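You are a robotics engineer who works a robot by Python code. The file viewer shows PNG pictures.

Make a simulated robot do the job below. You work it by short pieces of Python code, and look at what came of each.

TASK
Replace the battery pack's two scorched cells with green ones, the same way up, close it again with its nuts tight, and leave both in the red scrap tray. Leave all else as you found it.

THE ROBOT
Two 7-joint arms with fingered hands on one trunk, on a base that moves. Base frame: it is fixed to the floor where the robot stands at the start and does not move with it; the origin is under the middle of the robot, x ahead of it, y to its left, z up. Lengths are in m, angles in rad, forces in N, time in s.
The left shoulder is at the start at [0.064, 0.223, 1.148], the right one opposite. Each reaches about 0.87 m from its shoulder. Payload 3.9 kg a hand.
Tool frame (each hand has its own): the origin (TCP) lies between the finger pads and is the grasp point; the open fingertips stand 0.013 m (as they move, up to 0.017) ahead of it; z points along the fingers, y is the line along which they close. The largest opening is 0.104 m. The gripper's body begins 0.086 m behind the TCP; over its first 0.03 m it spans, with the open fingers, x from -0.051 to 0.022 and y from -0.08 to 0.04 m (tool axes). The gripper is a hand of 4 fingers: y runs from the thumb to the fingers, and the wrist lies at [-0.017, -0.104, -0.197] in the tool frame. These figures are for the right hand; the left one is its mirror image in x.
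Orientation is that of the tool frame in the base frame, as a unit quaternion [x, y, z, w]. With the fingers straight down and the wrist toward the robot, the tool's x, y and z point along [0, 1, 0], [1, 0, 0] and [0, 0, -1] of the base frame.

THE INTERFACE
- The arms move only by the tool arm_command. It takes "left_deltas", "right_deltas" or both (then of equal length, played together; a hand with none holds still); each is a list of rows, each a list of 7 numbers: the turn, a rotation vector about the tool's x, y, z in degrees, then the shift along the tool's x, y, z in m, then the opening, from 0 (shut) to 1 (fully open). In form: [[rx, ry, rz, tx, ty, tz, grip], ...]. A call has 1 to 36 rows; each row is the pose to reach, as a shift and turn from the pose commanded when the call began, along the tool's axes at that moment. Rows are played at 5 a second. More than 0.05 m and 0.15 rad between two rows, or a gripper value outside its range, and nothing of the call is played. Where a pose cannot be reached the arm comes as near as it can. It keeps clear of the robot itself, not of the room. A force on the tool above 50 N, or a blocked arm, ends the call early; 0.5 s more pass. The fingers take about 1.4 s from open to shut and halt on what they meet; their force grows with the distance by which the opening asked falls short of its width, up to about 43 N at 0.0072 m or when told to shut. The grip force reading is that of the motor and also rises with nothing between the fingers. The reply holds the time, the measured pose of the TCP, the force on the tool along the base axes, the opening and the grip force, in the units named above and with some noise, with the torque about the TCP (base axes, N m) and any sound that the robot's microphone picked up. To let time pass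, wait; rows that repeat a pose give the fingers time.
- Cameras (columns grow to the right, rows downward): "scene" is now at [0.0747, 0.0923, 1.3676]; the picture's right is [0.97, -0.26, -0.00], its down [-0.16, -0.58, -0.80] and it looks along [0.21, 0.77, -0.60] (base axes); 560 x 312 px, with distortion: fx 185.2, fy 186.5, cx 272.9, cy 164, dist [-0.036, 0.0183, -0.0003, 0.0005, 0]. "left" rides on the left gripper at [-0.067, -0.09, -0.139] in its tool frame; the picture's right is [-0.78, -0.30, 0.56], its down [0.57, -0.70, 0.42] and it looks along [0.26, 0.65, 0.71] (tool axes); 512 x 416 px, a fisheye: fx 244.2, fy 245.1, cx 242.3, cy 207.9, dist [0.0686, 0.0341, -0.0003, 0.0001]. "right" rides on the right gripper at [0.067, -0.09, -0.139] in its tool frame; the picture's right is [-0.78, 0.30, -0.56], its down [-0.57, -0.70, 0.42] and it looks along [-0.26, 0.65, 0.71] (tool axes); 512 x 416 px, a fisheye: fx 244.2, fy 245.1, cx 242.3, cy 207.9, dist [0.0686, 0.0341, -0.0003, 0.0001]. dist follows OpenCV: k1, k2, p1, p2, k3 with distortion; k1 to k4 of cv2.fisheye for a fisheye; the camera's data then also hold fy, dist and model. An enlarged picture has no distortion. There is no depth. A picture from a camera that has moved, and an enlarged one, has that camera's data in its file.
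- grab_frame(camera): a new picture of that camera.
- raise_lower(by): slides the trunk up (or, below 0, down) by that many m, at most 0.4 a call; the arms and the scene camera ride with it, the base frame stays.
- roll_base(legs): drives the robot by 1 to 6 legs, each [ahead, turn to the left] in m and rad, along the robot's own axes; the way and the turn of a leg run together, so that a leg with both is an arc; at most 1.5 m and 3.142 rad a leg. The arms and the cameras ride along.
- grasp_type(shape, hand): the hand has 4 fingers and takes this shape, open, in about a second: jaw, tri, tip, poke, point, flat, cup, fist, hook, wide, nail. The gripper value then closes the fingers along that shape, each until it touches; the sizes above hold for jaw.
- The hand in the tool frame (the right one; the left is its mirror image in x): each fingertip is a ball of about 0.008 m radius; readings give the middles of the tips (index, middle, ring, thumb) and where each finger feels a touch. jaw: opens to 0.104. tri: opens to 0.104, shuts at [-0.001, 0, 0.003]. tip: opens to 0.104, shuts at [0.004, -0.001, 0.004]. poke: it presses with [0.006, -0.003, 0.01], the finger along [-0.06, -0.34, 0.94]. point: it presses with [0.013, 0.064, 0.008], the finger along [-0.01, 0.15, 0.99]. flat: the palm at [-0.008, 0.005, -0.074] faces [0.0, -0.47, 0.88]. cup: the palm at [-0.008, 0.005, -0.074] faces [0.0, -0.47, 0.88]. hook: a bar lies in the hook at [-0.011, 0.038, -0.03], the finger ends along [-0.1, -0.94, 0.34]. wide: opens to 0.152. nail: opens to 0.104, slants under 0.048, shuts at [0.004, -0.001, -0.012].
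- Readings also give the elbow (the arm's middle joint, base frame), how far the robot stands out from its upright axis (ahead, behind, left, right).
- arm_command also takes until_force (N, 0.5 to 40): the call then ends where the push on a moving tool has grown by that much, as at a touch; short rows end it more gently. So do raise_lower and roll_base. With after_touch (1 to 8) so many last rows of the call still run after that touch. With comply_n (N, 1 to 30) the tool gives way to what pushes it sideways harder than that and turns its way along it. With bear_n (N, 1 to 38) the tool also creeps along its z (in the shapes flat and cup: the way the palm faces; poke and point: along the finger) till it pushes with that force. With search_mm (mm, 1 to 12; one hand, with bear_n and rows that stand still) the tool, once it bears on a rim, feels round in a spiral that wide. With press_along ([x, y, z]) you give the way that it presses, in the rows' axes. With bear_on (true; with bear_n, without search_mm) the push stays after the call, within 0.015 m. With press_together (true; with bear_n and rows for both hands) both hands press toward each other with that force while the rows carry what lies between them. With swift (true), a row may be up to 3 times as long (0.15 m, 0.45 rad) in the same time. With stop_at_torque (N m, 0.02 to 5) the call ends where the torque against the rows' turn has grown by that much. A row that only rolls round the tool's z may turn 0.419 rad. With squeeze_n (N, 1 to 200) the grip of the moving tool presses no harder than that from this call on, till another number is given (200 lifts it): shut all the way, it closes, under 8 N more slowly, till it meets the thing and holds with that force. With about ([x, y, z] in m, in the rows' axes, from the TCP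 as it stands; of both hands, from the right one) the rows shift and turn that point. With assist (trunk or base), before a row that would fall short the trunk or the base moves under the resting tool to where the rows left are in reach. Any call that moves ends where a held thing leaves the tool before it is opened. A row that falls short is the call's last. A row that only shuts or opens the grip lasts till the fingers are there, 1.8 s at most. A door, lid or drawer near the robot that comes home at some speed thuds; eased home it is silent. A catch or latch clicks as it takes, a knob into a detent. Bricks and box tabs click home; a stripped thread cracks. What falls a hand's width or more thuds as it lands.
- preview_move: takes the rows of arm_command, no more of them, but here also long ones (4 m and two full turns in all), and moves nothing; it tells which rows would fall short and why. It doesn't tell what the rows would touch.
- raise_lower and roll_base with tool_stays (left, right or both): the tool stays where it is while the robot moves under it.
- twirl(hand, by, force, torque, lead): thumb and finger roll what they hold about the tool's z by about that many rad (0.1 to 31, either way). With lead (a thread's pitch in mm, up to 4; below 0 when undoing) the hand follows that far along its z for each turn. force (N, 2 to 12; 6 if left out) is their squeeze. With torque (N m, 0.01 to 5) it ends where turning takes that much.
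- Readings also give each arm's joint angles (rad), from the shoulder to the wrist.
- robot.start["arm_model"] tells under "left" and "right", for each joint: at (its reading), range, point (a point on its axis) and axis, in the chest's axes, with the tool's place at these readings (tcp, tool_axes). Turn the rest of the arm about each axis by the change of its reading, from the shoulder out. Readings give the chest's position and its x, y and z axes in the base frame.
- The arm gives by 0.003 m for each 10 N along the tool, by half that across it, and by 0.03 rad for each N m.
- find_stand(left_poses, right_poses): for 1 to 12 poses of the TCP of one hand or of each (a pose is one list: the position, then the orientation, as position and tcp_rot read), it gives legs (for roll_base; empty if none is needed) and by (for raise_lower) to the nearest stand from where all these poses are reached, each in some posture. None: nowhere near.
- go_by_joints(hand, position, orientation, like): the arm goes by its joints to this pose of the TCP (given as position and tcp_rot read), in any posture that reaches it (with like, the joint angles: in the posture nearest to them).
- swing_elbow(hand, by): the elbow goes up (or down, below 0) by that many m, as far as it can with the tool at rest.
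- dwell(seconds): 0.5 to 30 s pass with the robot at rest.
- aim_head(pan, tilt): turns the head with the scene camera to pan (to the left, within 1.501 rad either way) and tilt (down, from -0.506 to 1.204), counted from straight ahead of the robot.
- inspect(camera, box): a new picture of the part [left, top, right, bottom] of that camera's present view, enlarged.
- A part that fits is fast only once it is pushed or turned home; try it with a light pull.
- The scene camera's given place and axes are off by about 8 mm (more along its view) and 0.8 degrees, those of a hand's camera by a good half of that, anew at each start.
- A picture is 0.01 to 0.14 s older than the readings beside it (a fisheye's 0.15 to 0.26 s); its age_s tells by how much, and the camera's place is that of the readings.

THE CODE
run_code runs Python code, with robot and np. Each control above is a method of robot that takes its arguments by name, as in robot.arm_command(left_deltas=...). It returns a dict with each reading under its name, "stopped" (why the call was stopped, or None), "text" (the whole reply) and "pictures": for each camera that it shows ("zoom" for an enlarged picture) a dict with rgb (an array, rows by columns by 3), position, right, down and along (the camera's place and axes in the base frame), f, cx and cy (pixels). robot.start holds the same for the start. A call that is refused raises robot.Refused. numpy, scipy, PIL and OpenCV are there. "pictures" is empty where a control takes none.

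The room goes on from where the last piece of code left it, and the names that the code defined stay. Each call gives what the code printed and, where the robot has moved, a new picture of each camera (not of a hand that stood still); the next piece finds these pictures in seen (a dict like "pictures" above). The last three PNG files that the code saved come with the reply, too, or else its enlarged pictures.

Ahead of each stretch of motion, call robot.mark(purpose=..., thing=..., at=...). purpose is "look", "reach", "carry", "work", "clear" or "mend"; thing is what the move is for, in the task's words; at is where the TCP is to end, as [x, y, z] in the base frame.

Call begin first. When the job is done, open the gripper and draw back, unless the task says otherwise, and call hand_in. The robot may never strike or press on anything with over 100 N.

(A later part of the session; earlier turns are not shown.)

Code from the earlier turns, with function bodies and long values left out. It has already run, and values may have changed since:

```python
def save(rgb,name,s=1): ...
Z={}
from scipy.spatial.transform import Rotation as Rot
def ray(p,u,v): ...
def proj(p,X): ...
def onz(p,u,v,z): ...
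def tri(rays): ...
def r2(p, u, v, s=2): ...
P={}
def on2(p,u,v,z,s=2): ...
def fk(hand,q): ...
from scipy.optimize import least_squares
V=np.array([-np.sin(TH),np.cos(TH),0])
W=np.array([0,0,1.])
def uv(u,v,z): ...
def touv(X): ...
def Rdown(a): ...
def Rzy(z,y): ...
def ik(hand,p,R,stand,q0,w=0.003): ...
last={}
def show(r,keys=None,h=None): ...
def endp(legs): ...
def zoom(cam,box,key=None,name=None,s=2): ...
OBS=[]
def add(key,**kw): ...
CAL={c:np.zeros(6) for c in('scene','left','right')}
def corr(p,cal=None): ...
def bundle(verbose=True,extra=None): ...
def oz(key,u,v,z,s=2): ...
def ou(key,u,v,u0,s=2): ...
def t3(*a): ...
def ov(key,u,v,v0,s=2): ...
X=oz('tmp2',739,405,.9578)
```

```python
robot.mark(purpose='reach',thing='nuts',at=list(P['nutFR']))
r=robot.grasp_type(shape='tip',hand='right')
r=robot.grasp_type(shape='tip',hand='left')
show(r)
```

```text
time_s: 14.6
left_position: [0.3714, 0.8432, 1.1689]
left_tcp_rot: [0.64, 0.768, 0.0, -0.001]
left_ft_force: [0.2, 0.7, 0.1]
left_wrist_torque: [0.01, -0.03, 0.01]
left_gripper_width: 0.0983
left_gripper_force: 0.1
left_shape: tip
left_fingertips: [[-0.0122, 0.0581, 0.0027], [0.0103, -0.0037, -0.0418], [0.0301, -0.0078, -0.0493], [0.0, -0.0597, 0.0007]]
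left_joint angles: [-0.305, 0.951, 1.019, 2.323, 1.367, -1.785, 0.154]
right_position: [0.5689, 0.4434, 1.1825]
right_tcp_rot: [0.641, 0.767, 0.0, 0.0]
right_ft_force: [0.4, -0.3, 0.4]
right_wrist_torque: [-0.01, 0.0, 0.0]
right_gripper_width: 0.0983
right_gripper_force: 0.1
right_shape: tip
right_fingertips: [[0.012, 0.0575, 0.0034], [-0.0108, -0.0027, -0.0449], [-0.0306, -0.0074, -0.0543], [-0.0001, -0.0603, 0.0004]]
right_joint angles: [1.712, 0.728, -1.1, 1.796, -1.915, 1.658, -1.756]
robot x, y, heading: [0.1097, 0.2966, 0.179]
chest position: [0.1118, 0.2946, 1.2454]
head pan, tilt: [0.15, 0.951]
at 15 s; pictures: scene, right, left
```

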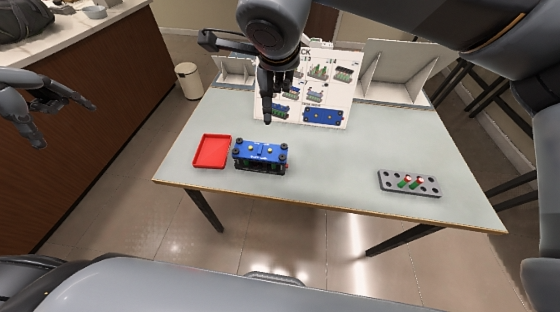

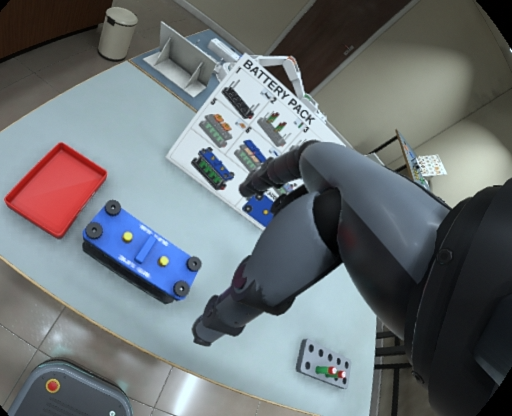

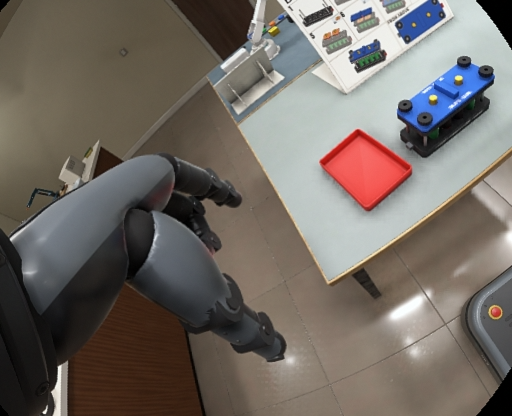

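```python
from scipy.spatial.transform import Slerp
def pose(h): return np.array(last[h+'_position'],float),Rot.from_quat(last[h+'_tcp_rot']).as_matrix()
GR={'left':1.0,'right':1.0}
def curve(pts,rad=0.04,n=30):
    pts=[np.array(p,float) for p in pts];out=[pts[0]]
    for i in range(1,len(pts)-1):
        a,b,c=pts[i-1],pts[i],pts[i+1]
        la,lc=np.linalg.norm(b-a),np.linalg.norm(c-b)
        if la<1e-6 or lc<1e-6: continue
        ra=min(rad,la*(0.5 if i>1 else 0.7));rc=min(rad,lc*(0.5 if i<len(pts)-2 else 0.7))
        s=b+(a-b)/la*ra;e=b+(c-b)/lc*rc
        for t in np.linspace(0,1,n): out.append((1-t)**2*s+2*t*(1-t)*b+t*t*e)
    out.append(pts[-1]);out=np.array(out)
    L=np.r_[0,np.cumsum(np.linalg.norm(np.diff(out,axis=0),axis=1))]
    return out,L
def plan(h,pts,R=None,g=None,step=0.035,rad=0.04,rwin=(0,1),gwin=(0,1),n=None,start=None,ease=0.75,Rvia=None):
    p0,R0=start[:2] if start else pose(h)
    g0=start[2] if start else GR[h]
    R=R0 if R is None else R; g=g0 if g is None else g
    C,L=curve([p0]+list(pts),rad)
    Rs=[R0]+(Rvia or [])+[R]
    A=np.r_[0,np.cumsum([Rot.from_matrix(Rs[i].T@Rs[i+1]).magnitude()+1e-9 for i in range(len(Rs)-1)])]
    sl=Slerp(A/A[-1],Rot.from_matrix(np.array(Rs)))
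    def gen(n):
        out=[]
        for i in range(1,n+1):
            t=i/n;s=(1-ease)*t+ease*(3*t*t-2*t**3)
            p=np.array([np.interp(s*L[-1],L,C[:,k]) for k in range(3)])
            fr=np.clip((s-rwin[0])/(rwin[1]-rwin[0]),0,1);fg=np.clip((s-gwin[0])/(gwin[1]-gwin[0]),0,1)
            out.append((p,sl(fr).as_matrix(),g0+(g-g0)*fg))
        return out
    if n: return gen(n)
    for n in range(1,200):
        o=gen(n);prev=[(p0,R0,g0)]+o
        if all(np.linalg.norm(a[0]-b[0])<=step and Rot.from_matrix(a[1].T@b[1]).magnitude()<=0.135 and abs(a[2]-b[2])<=0.2 for a,b in zip(prev,o)): return o
def rows(h,path,base=None):
    p0,R0=base or pose(h)
    return [[float(x) for x in np.r_[np.degrees(Rot.from_matrix(R0.T@R).as_rotvec()),R0.T@(p-p0),np.clip(g,0,1)]] for p,R,g in path]
def play(left=None,right=None,quiet=False,**kw):
    n=max(len(left or []),len(right or []));a={}
    for h,pa in(('left',left),('right',right)):
        if pa:
            pa=pa+[pa[-1]]*(n-len(pa));a[h+'_deltas']=rows(h,pa);GR[h]=pa[-1][2]
    r=robot.arm_command(**a,**kw)
    if quiet: last.update({k:v for k,v in r.items() if k not in('pictures','text')})
    else: show(r,h=None if(left and right) else('left' if left else 'right'))
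    for h,pa in(('left',left),('right',right)):
        if pa:
            p,R=pose(h);print(h,'uvz',touv(p),'err mm',touv(p-pa[-1][0])*1000,'rot err deg',np.degrees(touv(Rot.from_matrix(R@pa[-1][1].T).as_rotvec())),'stopped',r['stopped'])
    return r
def prev(left=None,right=None):
    n=max(len(left or []),len(right or []));a={}
    for h,pa in(('left',left),('right',right)):
        if pa: a[h+'_deltas']=rows(h,pa+[pa[-1]]*(n-len(pa)))
    print(n,robot.preview_move(**a)['text'])
OFF={'right':np.array([0.004,-0.0005,0.003]),'left':np.array([-0.004,-0.0005,0.003])}
def tcp_for(h,X,R): return np.array(X)-R@OFF[h]
def stand(): 
    c=last['chest position'];return (c[0],c[1],last['robot x, y, heading'][2],c[2])
RR=Rdown(90);RL=Rdown(-90)
pR=tcp_for('right',P['nutFR']+W*0.07,RR)
q1,e,m=ik('right',pR,RR,stand(),np.array([1.01,0.71,-1.07,1.79,1.48,-1.02,-0.45]));print(q1,e,m)
q0=np.array(last['right_joint angles'])
for t in np.linspace(0,1,9):
    a,b,c=fk('right',q0+(q1-q0)*t);st=stand()
    print(touv(Rot.from_euler('z',st[2]).apply(a)+[st[0],st[1],st[3]]),b[:,2])
pL=tcp_for('left',P['nutFL']+W*0.07,RL)
pa=plan('left',[pL+W*0.04,pL],RL,0.43,rwin=(0,0.9));prev(left=pa)
```

```text
[ 1.1396  0.8374 -1.0222  1.9214  1.6195 -1.0818 -0.3499] 3.7887485380065915e-06 0.5918383327592771
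[0.6361 0.3393 1.1824] [ 0.0004 -0.0015 -1.    ]
[0.5391 0.4162 1.1908] [-0.4383  0.4015 -0.8042]
[0.4799 0.4699 1.2747] [-0.6701  0.6953 -0.2598]
[0.5054 0.4894 1.3822] [-0.4668  0.81    0.3549]
[0.6094 0.4754 1.4404] [0.1027 0.7468 0.657 ]
[0.7335 0.4384 1.4026] [0.6928 0.5699 0.4418]
[0.8041 0.3929 1.2797] [ 0.9186  0.3623 -0.1575]
[0.778  0.3487 1.1321] [ 0.6277  0.1742 -0.7587]
[0.668  0.3064 1.0314] [ 0.  0. -1.]
18 every row is in reach
left fingertips at the last pose, as now bent (base frame): [[0.576, 0.512, 1.029], [0.588, 0.576, 1.074], [0.606, 0.585, 1.081], [0.568, 0.631, 1.031]]
at 15 s; pictures: scene
```

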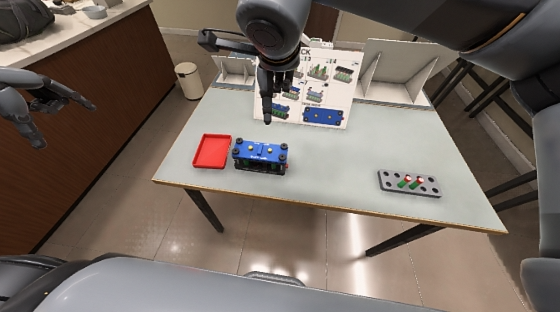

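```python
q=np.array(last['right_joint angles'])
for n,p,R in [('FR',uv(.664,.306,.958),Rdown(40)),('BR',uv(.712,.306,.958),Rdown(40)),('FR+25',uv(.664,.306,.958),Rdown(65)),('parknut',uv(.80,.30,.876),Rdown(40)),('plate',uv(.688,.386,.933),Rdown(0)),('parkplate',uv(.66,.12,.87),Rdown(0)),('spare',uv(.666,-.158,.925),Rdown(0)),('spare45',uv(.666,-.158,.925),Rdown(-45)),('cell3',uv(.672,.369,.925),Rdown(40)),('cell3-',uv(.672,.369,.925),Rdown(-45)),('hand',uv(0.62,0.24,1.08),Rzy(V,-W))]:
    qq,e,m=ik('right',p,R,stand(),q);print(n,np.round(qq,2),round(e,4),round(m,2),fk('right',qq)[2][3])
RR=Rdown(40)
pR=tcp_for('right',P['nutFR']+W*0.06,RR)
pa=plan('right',[pR],RR,0.43)
prev(right=pa+[(pR-W*0.06,RR,0.43),(pR-W*0.06,Rdown(65),0.43),(uv(.80,.30,.876),RR,0.43),(uv(.666,-.158,.925),Rdown(0),0.43),(uv(0.62,0.24,1.08),Rzy(V,-W),0.4)])
```

```text
FR [ 1.64  0.87 -1.73  1.81 -1.96  0.64 -2.28] 0.0 0.7 [ 0.3496 -0.3383  0.0711]
BR [ 1.6   0.82 -1.71  1.62 -1.8   0.6  -2.51] 0.0 0.49 [ 0.3556 -0.3299  0.0581]
FR+25 [ 1.63  0.89 -1.81  1.76 -1.57  0.44 -3.  ] 0.0238 0.0 [ 0.3471 -0.3443  0.0691]
parknut [ 1.34  0.6  -1.63  1.11 -1.59  0.51 -3.  ] 0.0005 0.0 [ 0.3673 -0.2921 -0.0309]
plate [ 1.76  0.36 -1.78  1.47 -2.03  1.08 -1.44] 0.0 0.76 [ 0.3765 -0.1915  0.0664]
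parkplate [ 1.16  1.2  -1.52  2.02 -2.49  0.98 -1.69] 0.0 0.37 [ 0.275  -0.4422 -0.0033]
spare [ 0.35  1.8  -0.85  1.74 -1.56  0.4  -2.92] 0.0001 0.08 [ 0.1104 -0.507   0.0527]
spare45 [ 0.83  1.7  -1.17  1.89 -2.22  1.02 -1.61] 0.0 0.63 [ 0.1499 -0.5017  0.0472]
cell3 [ 1.65  0.61 -1.77  1.61 -2.    0.63 -2.18] 0.0 0.8 [ 0.3742 -0.2703  0.0541]
cell3- [ 1.81  0.14 -1.85  1.21 -1.71  1.44 -0.9 ] 0.0 0.54 [ 0.3649 -0.1273  0.0567]
hand [ 0.6   1.26 -0.79  1.96 -1.03  0.91 -1.13] 0.0 0.55 [ 0.2028 -0.4777 -0.0633]
13 right hand would fall short: row 10, 11 (row 10: joint 7 at its end (1 is at the shoulder); short by 0.0 m and 0.122 rad; another posture of the arm reaches the last pose; with assist the robot looks for a place from which the rows are in reach)
right fingertips at the last pose, as now bent (base frame): [[0.581, 0.348, 1.023], [0.567, 0.296, 1.084], [0.55, 0.284, 1.088], [0.57, 0.344, 1.141]]
at 15 s; pictures: scene
```

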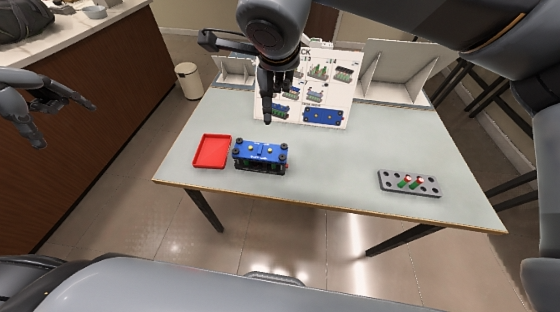

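```python
RR=Rdown(90)
pR=tcp_for('right',P['nutFR']+W*0.07,RR)
robot.mark(purpose='reach',thing='front right nut',at=list(pR))
try:
    r=robot.go_by_joints(hand='right',position=[float(x) for x in pR],orientation=[float(x) for x in Rot.from_matrix(RR).as_quat()],like=[1.0,0.75,-1.05,1.85,1.5,-1.05,-0.4])
    show(r)
except robot.Refused as e: print('refused',e)
```

```text
time_s: 19.9
left_position: [0.3714, 0.8434, 1.1687]
left_tcp_rot: [0.64, 0.768, 0.0, -0.001]
left_ft_force: [0.0, 0.0, -0.5]
left_wrist_torque: [0.03, -0.01, 0.02]
left_gripper_width: 0.0979
left_gripper_force: 0.1
left_shape: tip
left_fingertips: [[-0.0122, 0.0581, 0.0027], [0.0116, -0.003, -0.0455], [0.0303, -0.0068, -0.0537], [0.0, -0.0597, 0.0007]]
left_joint angles: [-0.305, 0.949, 1.018, 2.325, 1.365, -1.785, 0.154]
right_position: [0.6055, 0.4169, 1.0321]
right_tcp_rot: [-0.085, 0.996, 0.001, -0.001]
right_ft_force: [-0.7, 0.4, -0.1]
right_wrist_torque: [-0.01, -0.01, -0.03]
right_gripper_width: 0.0983
right_gripper_force: 0.0
right_shape: tip
right_fingertips: [[0.012, 0.0575, 0.0034], [-0.0108, -0.0027, -0.0449], [-0.0306, -0.0074, -0.0543], [-0.0001, -0.0603, 0.0004]]
right_joint angles: [1.075, 0.801, -0.953, 1.922, 1.569, -1.138, -0.347]
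robot x, y, heading: [0.1097, 0.2966, 0.179]
chest position: [0.1117, 0.2949, 1.2459]
head pan, tilt: [0.15, 0.951]
at 20 s; pictures: scene, right
```

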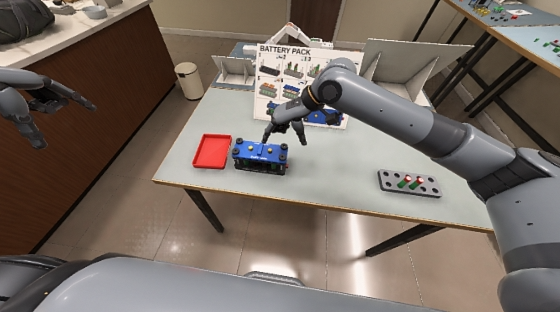

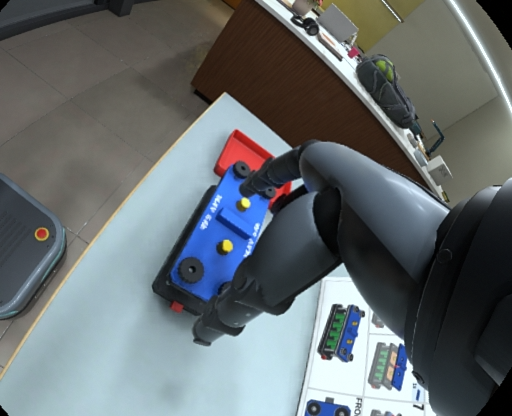

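```python
zoom('right',[160,155,295,300],'r3','z0.png')
pL=tcp_for('left',P['nutFL']+W*0.04,RL)
pR=tcp_for('right',P['nutFR']+W*0.04,RR)
pa=plan('left',[pL+W*0.06,pL],RL,0.44,rwin=(0,0.85),gwin=(0,0.6))
pb=plan('right',[pR],RR,0.44,n=len(pa),gwin=(0,0.5))
robot.mark(purpose='reach',thing='front left nut',at=list(pL))
r=play(left=pa,right=pb)
def zat(cam,X,half,key,name,s=2):
    p=dict(robot.grab_frame(camera=cam)['pictures'][cam]);p['cam']=cam
    c=proj(corr(p),X);hh=half*(312/560 if cam=='scene' else 1)
    Wd,Hd=(560,312) if cam=='scene' else (512,416)
    c=np.clip(c,[half,hh],[Wd-half,Hd-hh])
    return zoom(cam,[c[0]-half,c[1]-hh,c[0]+half,c[1]+hh],key,name,s)
zat('right',(P['nutFR']*2+P['postL'])/3+W*0.015,75,'r4','z1.png')
zat('left',(P['nutFL']*2+P['postR'])/3+W*0.015,75,'l4','z2.png');
```

```text
time_s: 24.0
left_position: [0.5783, 0.5723, 1.0025]
left_tcp_rot: [0.996, 0.085, 0.002, 0.002]
left_ft_force: [-0.8, 0.0, 0.3]
left_wrist_torque: [-0.03, 0.03, 0.0]
left_gripper_width: 0.0449
left_gripper_force: 0.1
left_shape: tip
left_fingertips: [[-0.0092, 0.0296, 0.0043], [0.0115, -0.003, -0.0456], [0.0303, -0.0068, -0.0537], [0.0001, -0.0319, 0.0031]]
left_joint angles: [0.482, 0.923, -0.293, 1.948, 1.62, -1.534, -0.819]
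right_position: [0.6068, 0.4155, 1.0004]
right_tcp_rot: [-0.086, 0.996, 0.0, -0.001]
right_ft_force: [0.1, 0.7, -0.1]
right_wrist_torque: [0.0, 0.0, -0.01]
right_gripper_width: 0.0444
right_gripper_force: 0.0
right_shape: tip
right_fingertips: [[0.009, 0.0302, 0.0039], [-0.0107, -0.0033, -0.0466], [-0.0306, -0.0074, -0.0543], [-0.0002, -0.0316, 0.0028]]
right_joint angles: [1.033, 0.787, -0.984, 1.906, 1.527, -1.101, -0.375]
left joints allow a turn about the tool's z of: [2.618, -2.269]
right joints allow a turn about the tool's z of: [2.967, -2.793]
robot x, y, heading: [0.1097, 0.2966, 0.179]
chest position: [0.1123, 0.296, 1.2448]
head pan, tilt: [0.15, 0.951]
left uvz [0.6677 0.4649 1.0025] err mm [-0.1098 -0.6019  1.5822] rot err deg [-0.2481 -0.2087 -0.0991] stopped None
right uvz [0.669  0.3055 1.0004] err mm [ 0.9456 -0.9176 -0.9607] rot err deg [0.0098 0.1142 0.0151] stopped None
at 24 s; pictures: scene, right, left, z0.png, z1.png, z2.png
```

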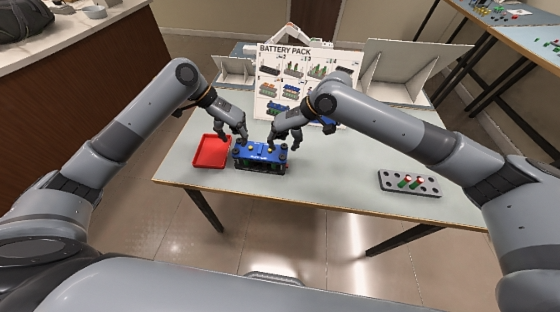

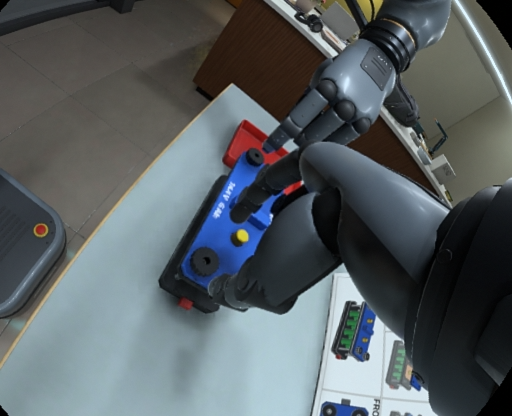

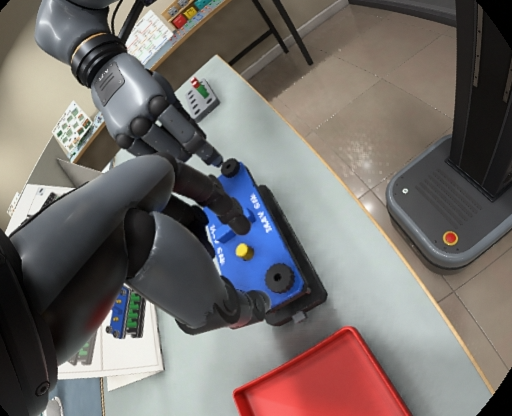

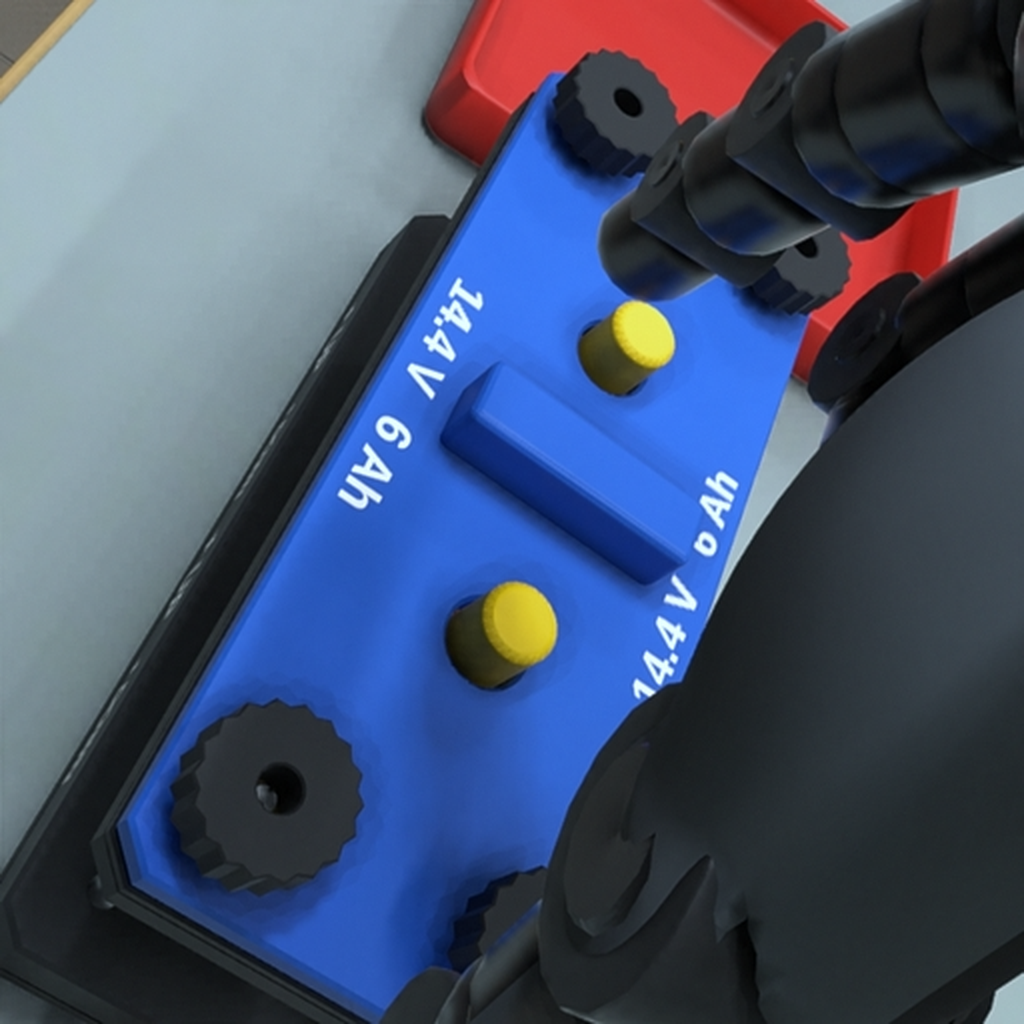

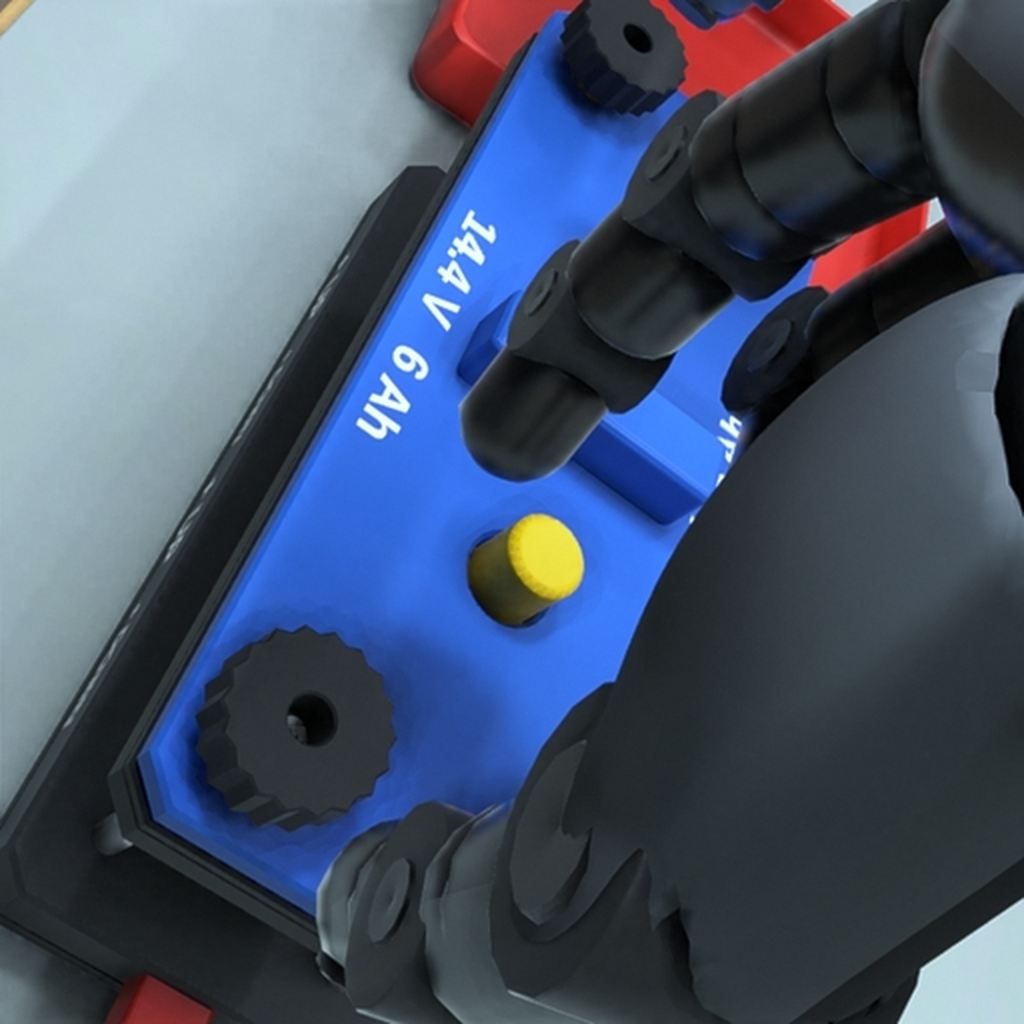

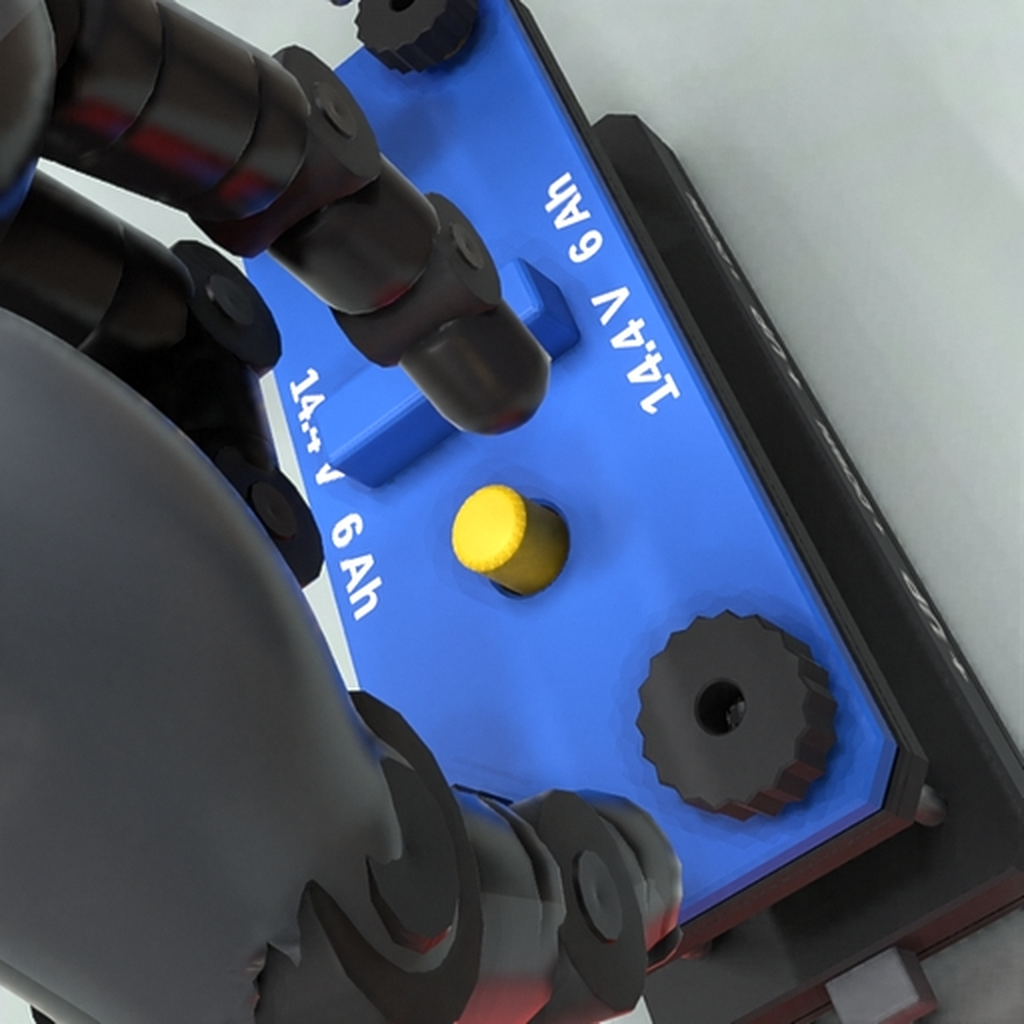

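```python
add('r3',nutFR=(281,789),nutFL=(628,102),postR=(520,624),postL=(644,335))
add('r4',nutFR=(312,719),nutFL=(637,38),postR=(546,557))
add('l4',nutFL=(721,707),postL=(489,529))
def tipw(h,i):
    p,R=pose(h);return p+R@np.array(last[h+'_fingertips'][i])
FIX=[('r4',tipw('right',0),522,419),('l4',tipw('left',0),488,372)]
def extra(X,cal):
    out=[]
    for k,Xw,u,v in FIX:
        o,d=r2(corr(Z[k],cal),u,v);out+=list(np.cross(Xw-o,d)/0.0008)
    return out
bundle()
for k,Xw,u,v in FIX: print(k,proj(corr(Z[k]),Xw)*2+0.5,(u,v))
bundle(extra=extra)
for k,Xw,u,v in FIX: print(k,proj(corr(Z[k]),Xw)*2+0.5,(u,v))
```

```text
scene [-4.2315  3.7566 -2.2366  1.3085 15.9088 -5.4924] [1.3992 2.097  1.7428 2.7179 1.9479 1.1707]
left [ 1.8765 -2.6141  5.9647  0.0589 -3.3044  5.0427] [1.2965 1.3032 1.665  2.5328 1.8059 1.1523]
right [  3.6804   3.6174   1.7144  -5.6841  -8.3233 -10.2899] [1.3229 1.0315 1.5372 1.6899 1.7879 1.0446]
holeB1 [0.7118 0.0445 0.8761] [ 0.7089 -0.0779  0.8761] [0.9857 0.6284 2.2373]
holeB5 [ 0.7393 -0.113   0.8765] [ 0.7091 -0.2379  0.8765] [1.2631 0.9284 2.3132]
holeF1 [0.6684 0.0369 0.8762] [ 0.6649 -0.078   0.8762] [0.9185 0.6079 2.2133]
holeF5 [ 0.6954 -0.1203  0.877 ] [ 0.6646 -0.2376  0.877 ] [1.1768 0.9049 2.2792]
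nutBL [0.6202 0.5811 0.9551] [0.7105 0.4664 0.9551] [0.4693 0.4573 2.2067]
nutBR [0.6476 0.4235 0.9555] [0.7105 0.3064 0.9555] [0.3722 0.4325 2.1514]
nutFL [0.5727 0.5728 0.9554] [0.6623 0.4663 0.9554] [0.3558 0.4128 2.163 ]
nutFR [0.6004 0.4152 0.9558] [0.6626 0.3063 0.9558] [0.3121 0.4019 2.1343]
postL [0.6044 0.5318 0.9525] [0.6865 0.4205 0.9525] [0.353  0.4251 2.1594]
postR [0.6161 0.4646 0.9528] [0.6865 0.3523 0.9528] [0.3227 0.4215 2.1456]
spare1 [ 0.6753 -0.0023  0.9279] [ 0.6649 -0.1178  0.9279] [0.9541 0.6396 2.1944]
spare2 [ 0.6823 -0.0414  0.9282] [ 0.6651 -0.1575  0.9282] [1.021  0.7071 2.2068]
rms px 0.24191578744886538 cost 28.689966806339655 worst [(('scene0', 'nutFR'), array([-0.7, -0.2])), (('r4', 'postR'), array([ 0.4, -0.6])), (('r3', 'nutFR'), array([-0.3,  0.5])), (('l1', 'postL'), array([-0.1,  0.6]))]
r4 [539.0253 416.9715] (522, 419)
l4 [483.611  393.6359] (488, 372)
scene [-4.3404  3.3157 -3.0503  1.5713 15.7036 -5.7716] [1.3975 1.8614 1.046  2.6674 1.9393 1.1375]
left [ 1.8407 -1.3873  5.7302  2.7231 -4.8805  4.0044] [0.6385 0.8393 0.9223 2.4029 1.7149 1.0787]
right [  4.6315   3.1364   1.1766  -5.6208  -9.3509 -10.3432] [0.6505 0.6438 0.735  1.6135 1.6986 0.9998]
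holeB1 [0.712  0.0447 0.8769] [ 0.7092 -0.0778  0.8769] [0.9602 0.6072 1.2158]
holeB5 [ 0.7397 -0.113   0.8772] [ 0.7094 -0.2379  0.8772] [1.2299 0.9107 1.3833]
holeF1 [0.6687 0.037  0.8769] [ 0.6652 -0.078   0.8769] [0.8922 0.5888 1.1939]
holeF5 [ 0.6958 -0.1203  0.8778] [ 0.6649 -0.2376  0.8778] [1.145  0.8866 1.3407]
nutBL [0.6204 0.5817 0.9558] [0.7108 0.4669 0.9558] [0.4528 0.4171 0.9667]
nutBR [0.6478 0.4239 0.9561] [0.7108 0.3068 0.9561] [0.3567 0.3975 0.8855]
nutFL [0.5728 0.5733 0.956 ] [0.6625 0.4668 0.956 ] [0.3386 0.3664 0.8869]
nutFR [0.6007 0.4156 0.9564] [0.6629 0.3067 0.9564] [0.295  0.3635 0.8569]
postL [0.6046 0.5323 0.953 ] [0.6867 0.421  0.953 ] [0.3366 0.3795 0.8763]
postR [0.6163 0.465  0.9534] [0.6868 0.3527 0.9534] [0.3068 0.3818 0.8649]
spare1 [ 0.6756 -0.0022  0.9286] [ 0.6652 -0.1178  0.9286] [0.9269 0.6209 1.1614]
spare2 [ 0.6825 -0.0413  0.929 ] [ 0.6654 -0.1575  0.929 ] [0.9925 0.6881 1.1942]
rms px 0.25080603168575655 cost 34.993591140074955 worst [(('scene0', 'nutFR'), array([-0.8, -0.2])), (('l4', 'postL'), array([-0.6, -0.3])), (('r4', 'postR'), array([ 0.4, -0.6])), (('l1', 'postL'), array([-0.2,  0.6]))]
r4 [533.016  420.7143] (522, 419)
l4 [486.1703 387.6151] (488, 372)
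at 24 s; pictures: none, as the robot has not moved
```

```python
OFF={'right':np.array([0.004,-0.0007,0.0035]),'left':np.array([-0.004,-0.001,0.0035])}
ZW=0.9527
def nutc(n): X=P[n].copy();X[2]=ZW;return X
pL=tcp_for('left',nutc('nutFL'),RL);pR=tcp_for('right',nutc('nutFR'),RR)
robot.mark(purpose='reach',thing='front nuts',at=list(pR))
pa=plan('left',[pL],RL,0.38,n=6);pb=plan('right',[pR],RR,0.38,n=6)
r=play(left=pa,right=pb,until_force=6)
zat('right',P['nutFR'],45,'t1','z0.png')
zat('left',P['nutFL'],45,'t2','z1.png');
```

```text
time_s: 26.3
left_position: [0.5767, 0.572, 0.9569]
left_tcp_rot: [0.996, 0.085, 0.0, -0.002]
left_ft_force: [0.5, -0.2, 2.8]
left_wrist_torque: [-0.09, -0.03, 0.04]
left_gripper_width: 0.0407
left_gripper_force: 0.1
left_shape: tip
left_fingertips: [[-0.0089, 0.027, 0.005], [0.0115, -0.003, -0.0456], [0.0303, -0.0068, -0.0537], [0.0003, -0.029, 0.003]]
left_joint angles: [0.429, 0.899, -0.344, 1.916, 1.553, -1.477, -0.883]
right_position: [0.6031, 0.4177, 0.9568]
right_tcp_rot: [-0.086, 0.996, 0.001, -0.001]
right_ft_force: [0.4, 0.5, 0.7]
right_wrist_torque: [0.01, -0.01, 0.0]
right_gripper_width: 0.0394
right_gripper_force: 0.0
right_shape: tip
right_fingertips: [[0.0088, 0.0271, 0.0044], [-0.0107, -0.0033, -0.0466], [-0.0306, -0.0074, -0.0543], [0.0002, -0.0294, 0.0035]]
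right_joint angles: [0.976, 0.756, -1.037, 1.876, 1.461, -1.044, -0.407]
left joints allow a turn about the tool's z of: [2.618, -2.443]
right joints allow a turn about the tool's z of: [2.094, -2.793]
robot x, y, heading: [0.1097, 0.2966, 0.179]
chest position: [0.1122, 0.2955, 1.2449]
head pan, tilt: [0.15, 0.951]
left uvz [0.6661 0.4649 0.9569] err mm [-0.4049 -0.9528  0.7   ] rot err deg [ 0.2284 -0.0197 -0.0991] stopped None
right uvz [0.6657 0.3083 0.9568] err mm [-1.2319  0.9603  0.6   ] rot err deg [0.124  0.1044 0.0151] stopped None
at 26 s; pictures: scene, right, left, z0.png, z1.png
```

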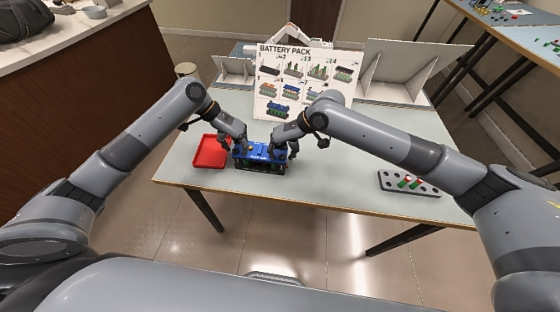

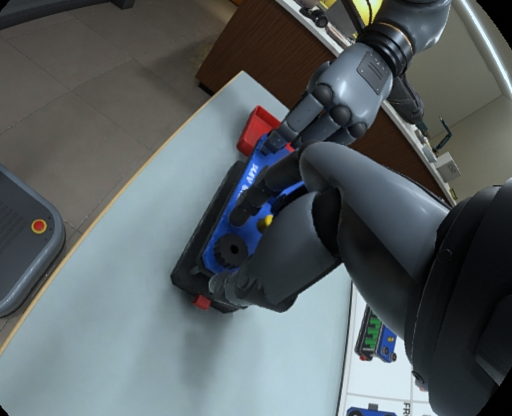

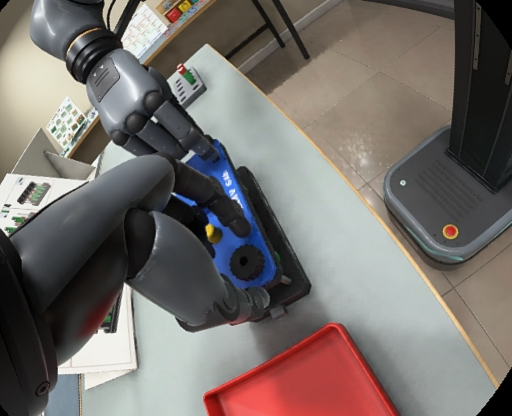

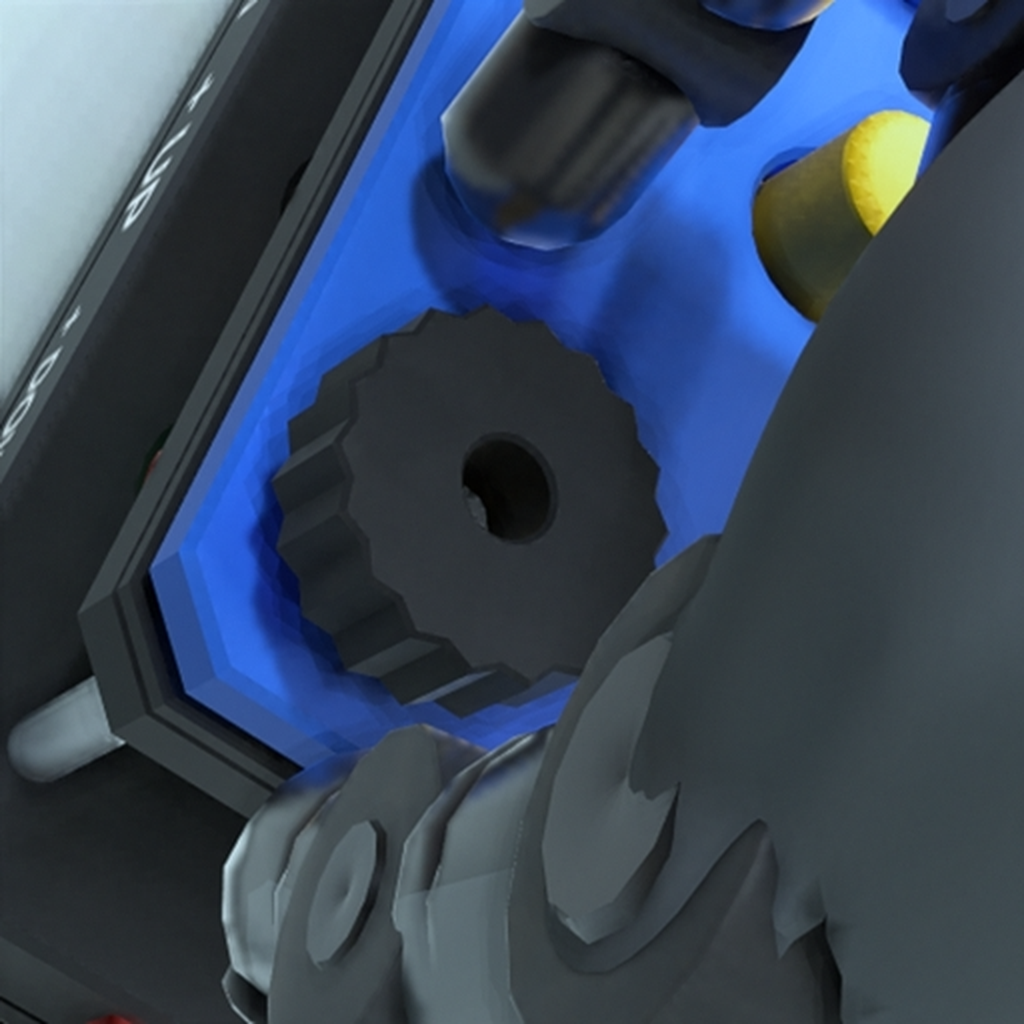

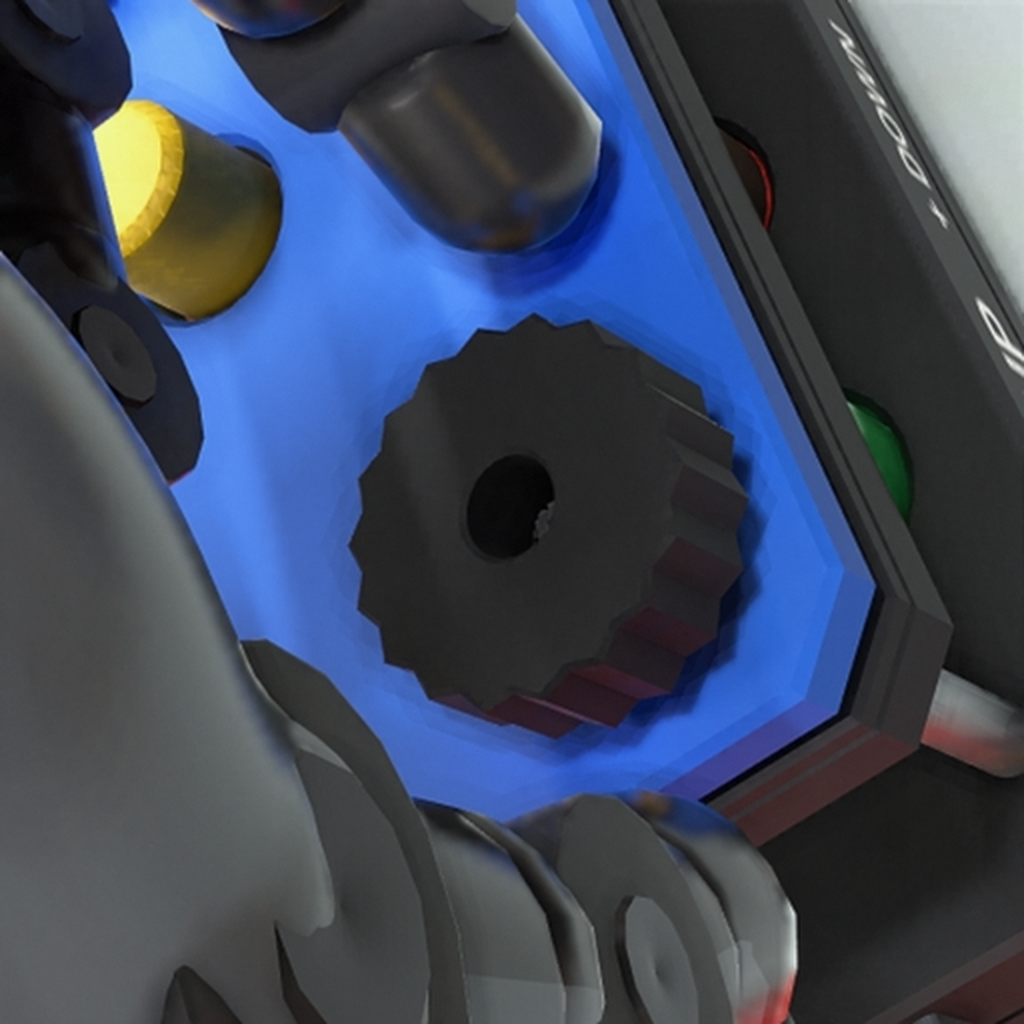

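```python
r=robot.grab_frame(camera='scene');print(r['text'],list(r.keys()))
print(oz('t1',510,488,.956),oz('t2',509,508,.956))
print(Z['t1']['position'],seen['right']['position'])
def toolof(p,h):
    # tool pose from the camera's nominal pose
    s=1 if h=='right' else -1
    p0=robot.start['pictures'][h];Rc0=np.c_[p0['right'],p0['down'],p0['along']]
    T0=Rot.from_quat(robot.start[h+'_tcp_rot']).as_matrix();t0=np.array(robot.start[h+'_position'])
    Rc=np.c_[p['right'],p['down'],p['along']]
    R=Rc@Rc0.T@T0
    return np.array(p['position'])-R@(T0.T@(np.array(p0['position'])-t0)),R
for k,h in(('t1','right'),('t2','left'),('r4','right'),('l4','left')): print(k,touv(toolof(Z[k],h)[0]))
```

```text
taken ['stopped', 'text', 'taken', 'pictures']
[0.6629 0.3069 0.956 ] [0.6632 0.4672 0.956 ]
[0.5532 0.3173 1.0967] [0.5532 0.3173 1.0967]
t1 [0.6654 0.3078 0.9573]
t2 [0.6644 0.4647 0.9553]
r4 [0.6676 0.3047 1.0005]
l4 [0.6653 0.4618 1.0016]
at 26 s; pictures: none, as the robot has not moved
```

```python
D={'right':[(0,[0.4757,0.0654,1.0844],[0.707,0.708,0,0]),('r1',[0.5689,0.4434,1.1825],[0.641,0.767,0,0]),('r3',[0.6055,0.4169,1.0321],[-0.085,0.996,0.001,-0.001]),('r4',[0.6068,0.4155,1.0004],[-0.086,0.996,0,-0.001]),('t1',[0.6031,0.4177,0.9568],[-0.086,0.996,0.001,-0.001])],
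'left':[(1,[0.3531,0.4919,1.0687],[0.707,0.707,0,0]),('l1',[0.3714,0.8432,1.1689],[0.64,0.768,0,-0.001]),('l4',[0.5783,0.5723,1.0025],[0.996,0.085,0.002,0.002]),('t2',[0.5767,0.572,0.9569],[0.996,0.085,0,-0.002])]}
for h in D:
    for k,p,q in D[h]:
        R=Rot.from_quat(q).as_matrix();c=Z[k]
        print(h,k,R.T@(np.array(c['position'])-p),R.T@c['along'],R.T@c['right'])
print(last['left_tcp_rot'],last['left_position'])
```

```text
right 0 [ 0.0665 -0.0897 -0.1392] [-0.2654  0.648   0.7139] [-0.7759  0.2959 -0.5571]
right r1 [ 0.0677 -0.091  -0.1406] [-0.2636  0.6497  0.7131] [-0.775   0.2975 -0.5575]
right r3 [ 0.0678 -0.0897 -0.1394] [-0.264   0.6471  0.7152] [-0.775   0.2991 -0.5567]
right r4 [ 0.0679 -0.0908 -0.1391] [-0.2652  0.6494  0.7127] [-0.7748  0.2964 -0.5584]
right t1 [ 0.0666 -0.0901 -0.14  ] [-0.2642  0.6468  0.7155] [-0.7752  0.2992 -0.5566]
left 1 [-0.0664 -0.0902 -0.1418] [0.2652 0.6477 0.7143] [-0.7758 -0.2965  0.5569]
left l1 [-0.0669 -0.0911 -0.1411] [0.2626 0.6496 0.7134] [-0.7757 -0.2976  0.5565]
left l4 [-0.0688 -0.0874 -0.1407] [0.2648 0.6493 0.713 ] [-0.7751 -0.2964  0.5579]
left t2 [-0.0684 -0.0904 -0.1399] [0.2668 0.6491 0.7123] [-0.7749 -0.295   0.559 ]
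[0.996, 0.085, 0.0, -0.002] [0.5767, 0.572, 0.9569]
at 26 s; pictures: none, as the robot has not moved
```

```python
def grip(h,g,**kw):
    GR[h]=g
    r=robot.arm_command(**{h+'_deltas':[[0,0,0,0,0,0,g]]},**kw);show(r,h=h);return r
robot.mark(purpose='work',thing='front right nut',at=list(pR))
grip('left',0.0,squeeze_n=10)
r=robot.twirl(hand='right',by=-6.28,force=10,lead=-1.5)
show(r)
zat('right',P['nutFR'],45,'t1','z0.png');
```

```text
time_s: 28.6
left_position: [0.5762, 0.572, 0.9572]
left_tcp_rot: [0.996, 0.085, -0.001, -0.003]
left_ft_force: [-2.8, -0.4, 11.0]
left_mean force: [-0.39, -0.26, 3.84]
left_wrist_torque: [-0.12, 0.16, 0.06]
left_gripper_width: 0.0083
left_gripper_force: 9.7
left_shape: tip
left_fingertips: [[-0.0082, 0.012, 0.0036], [0.0112, -0.0027, -0.0515], [0.0304, -0.0076, -0.0592], [0.0028, -0.0147, 0.0038]]
left_joint angles: [0.431, 0.899, -0.346, 1.915, 1.553, -1.478, -0.881]
left joints allow a turn about the tool's z of: [2.618, -2.443]
time_s: 31.2
left_position: [0.5757, 0.5722, 0.958]
left_tcp_rot: [0.996, 0.084, -0.003, -0.002]
left_ft_force: [-1.0, 0.8, 3.2]
left_mean force: [-0.42, 0.49, 5.76]
left_wrist_torque: [0.08, -0.03, -0.02]
left_gripper_width: 0.0053
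left_gripper_force: 9.0
left_shape: tip
left_fingertips: [[-0.0077, 0.0128, 0.0052], [0.0113, -0.002, -0.0572], [0.0302, -0.005, -0.0645], [0.0046, -0.0144, 0.0028]]
left_touch: [[-0.0073, 0.0095, 0.005], -, -, [0.0032, -0.0118, 0.0033]]
left_joint angles: [0.433, 0.897, -0.347, 1.913, 1.557, -1.482, -0.881]
right_position: [0.5991, 0.4174, 0.9669]
right_tcp_rot: [-0.088, 0.996, -0.003, 0.002]
right_ft_force: [0.3, -0.1, 0.8]
right_mean force: [-2.44, 0.08, 8.35]
right_wrist_torque: [-0.09, -0.1, 0.05]
right_gripper_width: 0.0001
right_gripper_force: 10.0
right_shape: tip
right_fingertips: [[0.0063, -0.0078, -0.0011], [-0.0107, -0.0021, -0.0563], [-0.0301, -0.006, -0.0635], [-0.0046, 0.0006, -0.001]]
right_joint angles: [0.988, 0.764, -1.028, 1.894, 1.466, -1.061, -0.391]
robot x, y, heading: [0.1097, 0.2966, 0.179]
chest position: [0.1105, 0.295, 1.2452]
head pan, tilt: [0.15, 0.951]
fingers rolled: 0.0
strokes: 0
stopped: the grip shut on nothing
at 31 s; pictures: scene, right, left, z0.png
```

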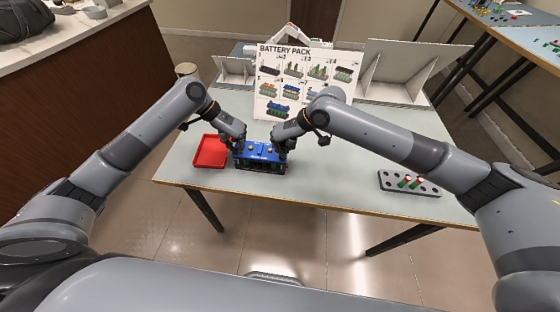

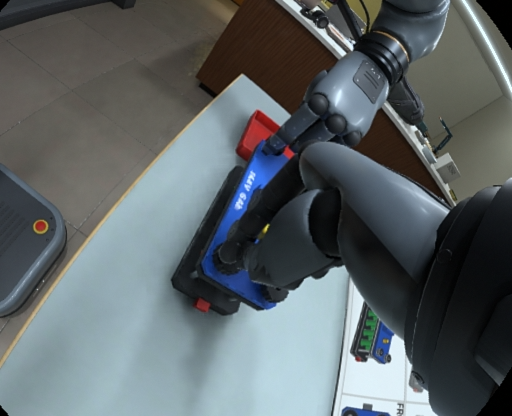

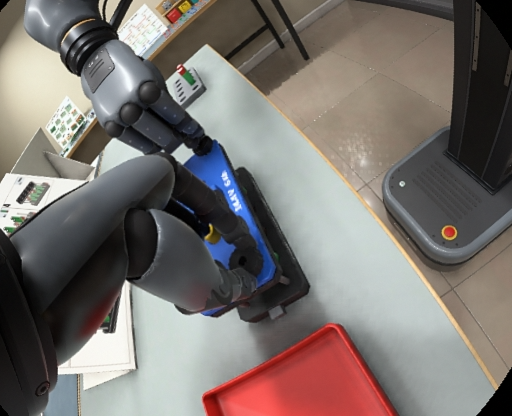

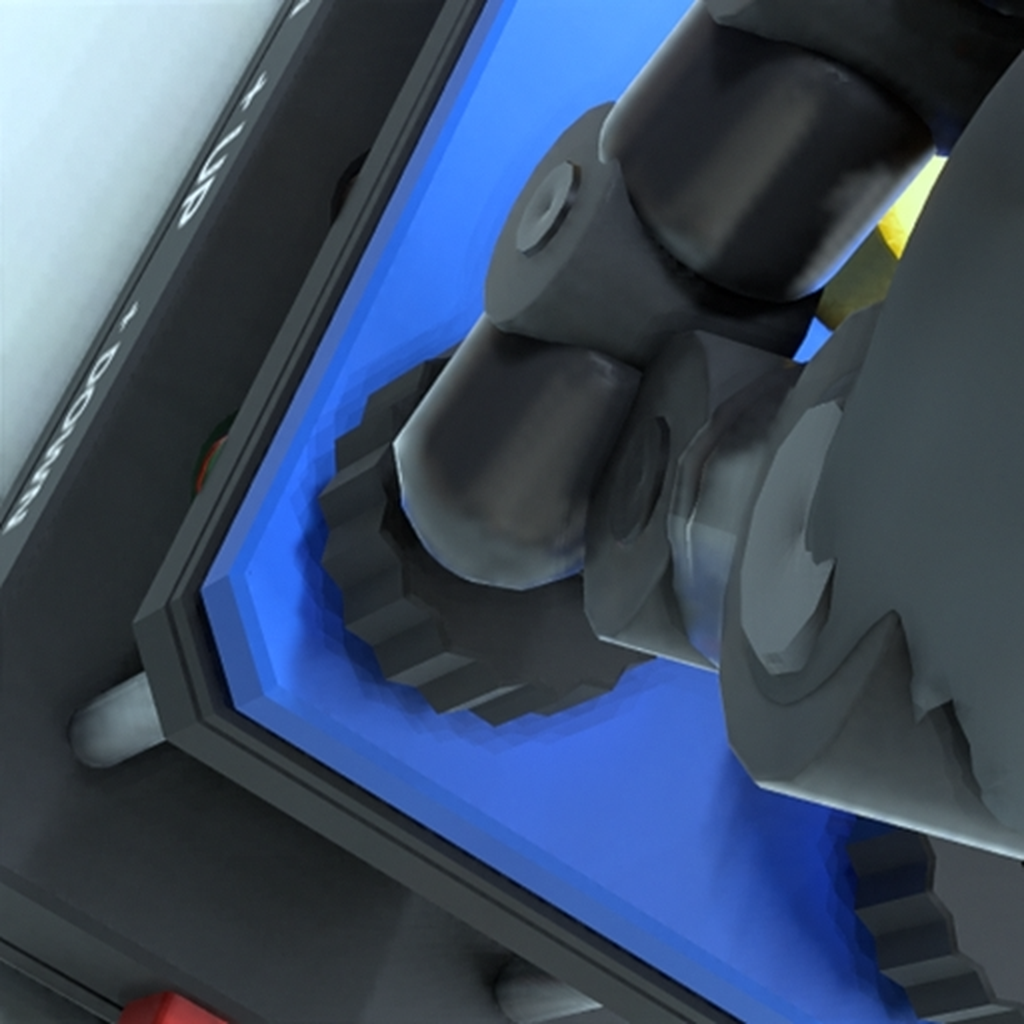

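```python
zat('left',P['nutFL'],45,'t2','z0.png')
zat('scene',P['nutFL'],22,'t3','z1.png')
zat('scene',P['nutFR'],22,'t4','z2.png');
for h,k in(('left','t2'),('left','t3'),('right','t4'),('right','t1')):
    print(k,[np.round(proj(corr(Z[k]),tipw(h,i))*2+.5) for i in(0,3)],np.round(proj(corr(Z[k]),P['nutFL' if h=='left' else 'nutFR'])*2+.5))
```

```text
t2 [array([528., 286.]), array([488., 723.])] [509. 487.]
t3 [array([646., 365.]), array([474., 259.])] [550. 307.]
t4 [array([612., 302.]), array([558., 229.])] [570. 307.]
t1 [array([489., 454.]), array([660., 438.])] [518. 491.]
at 31 s; pictures: z0.png, z1.png, z2.png
```

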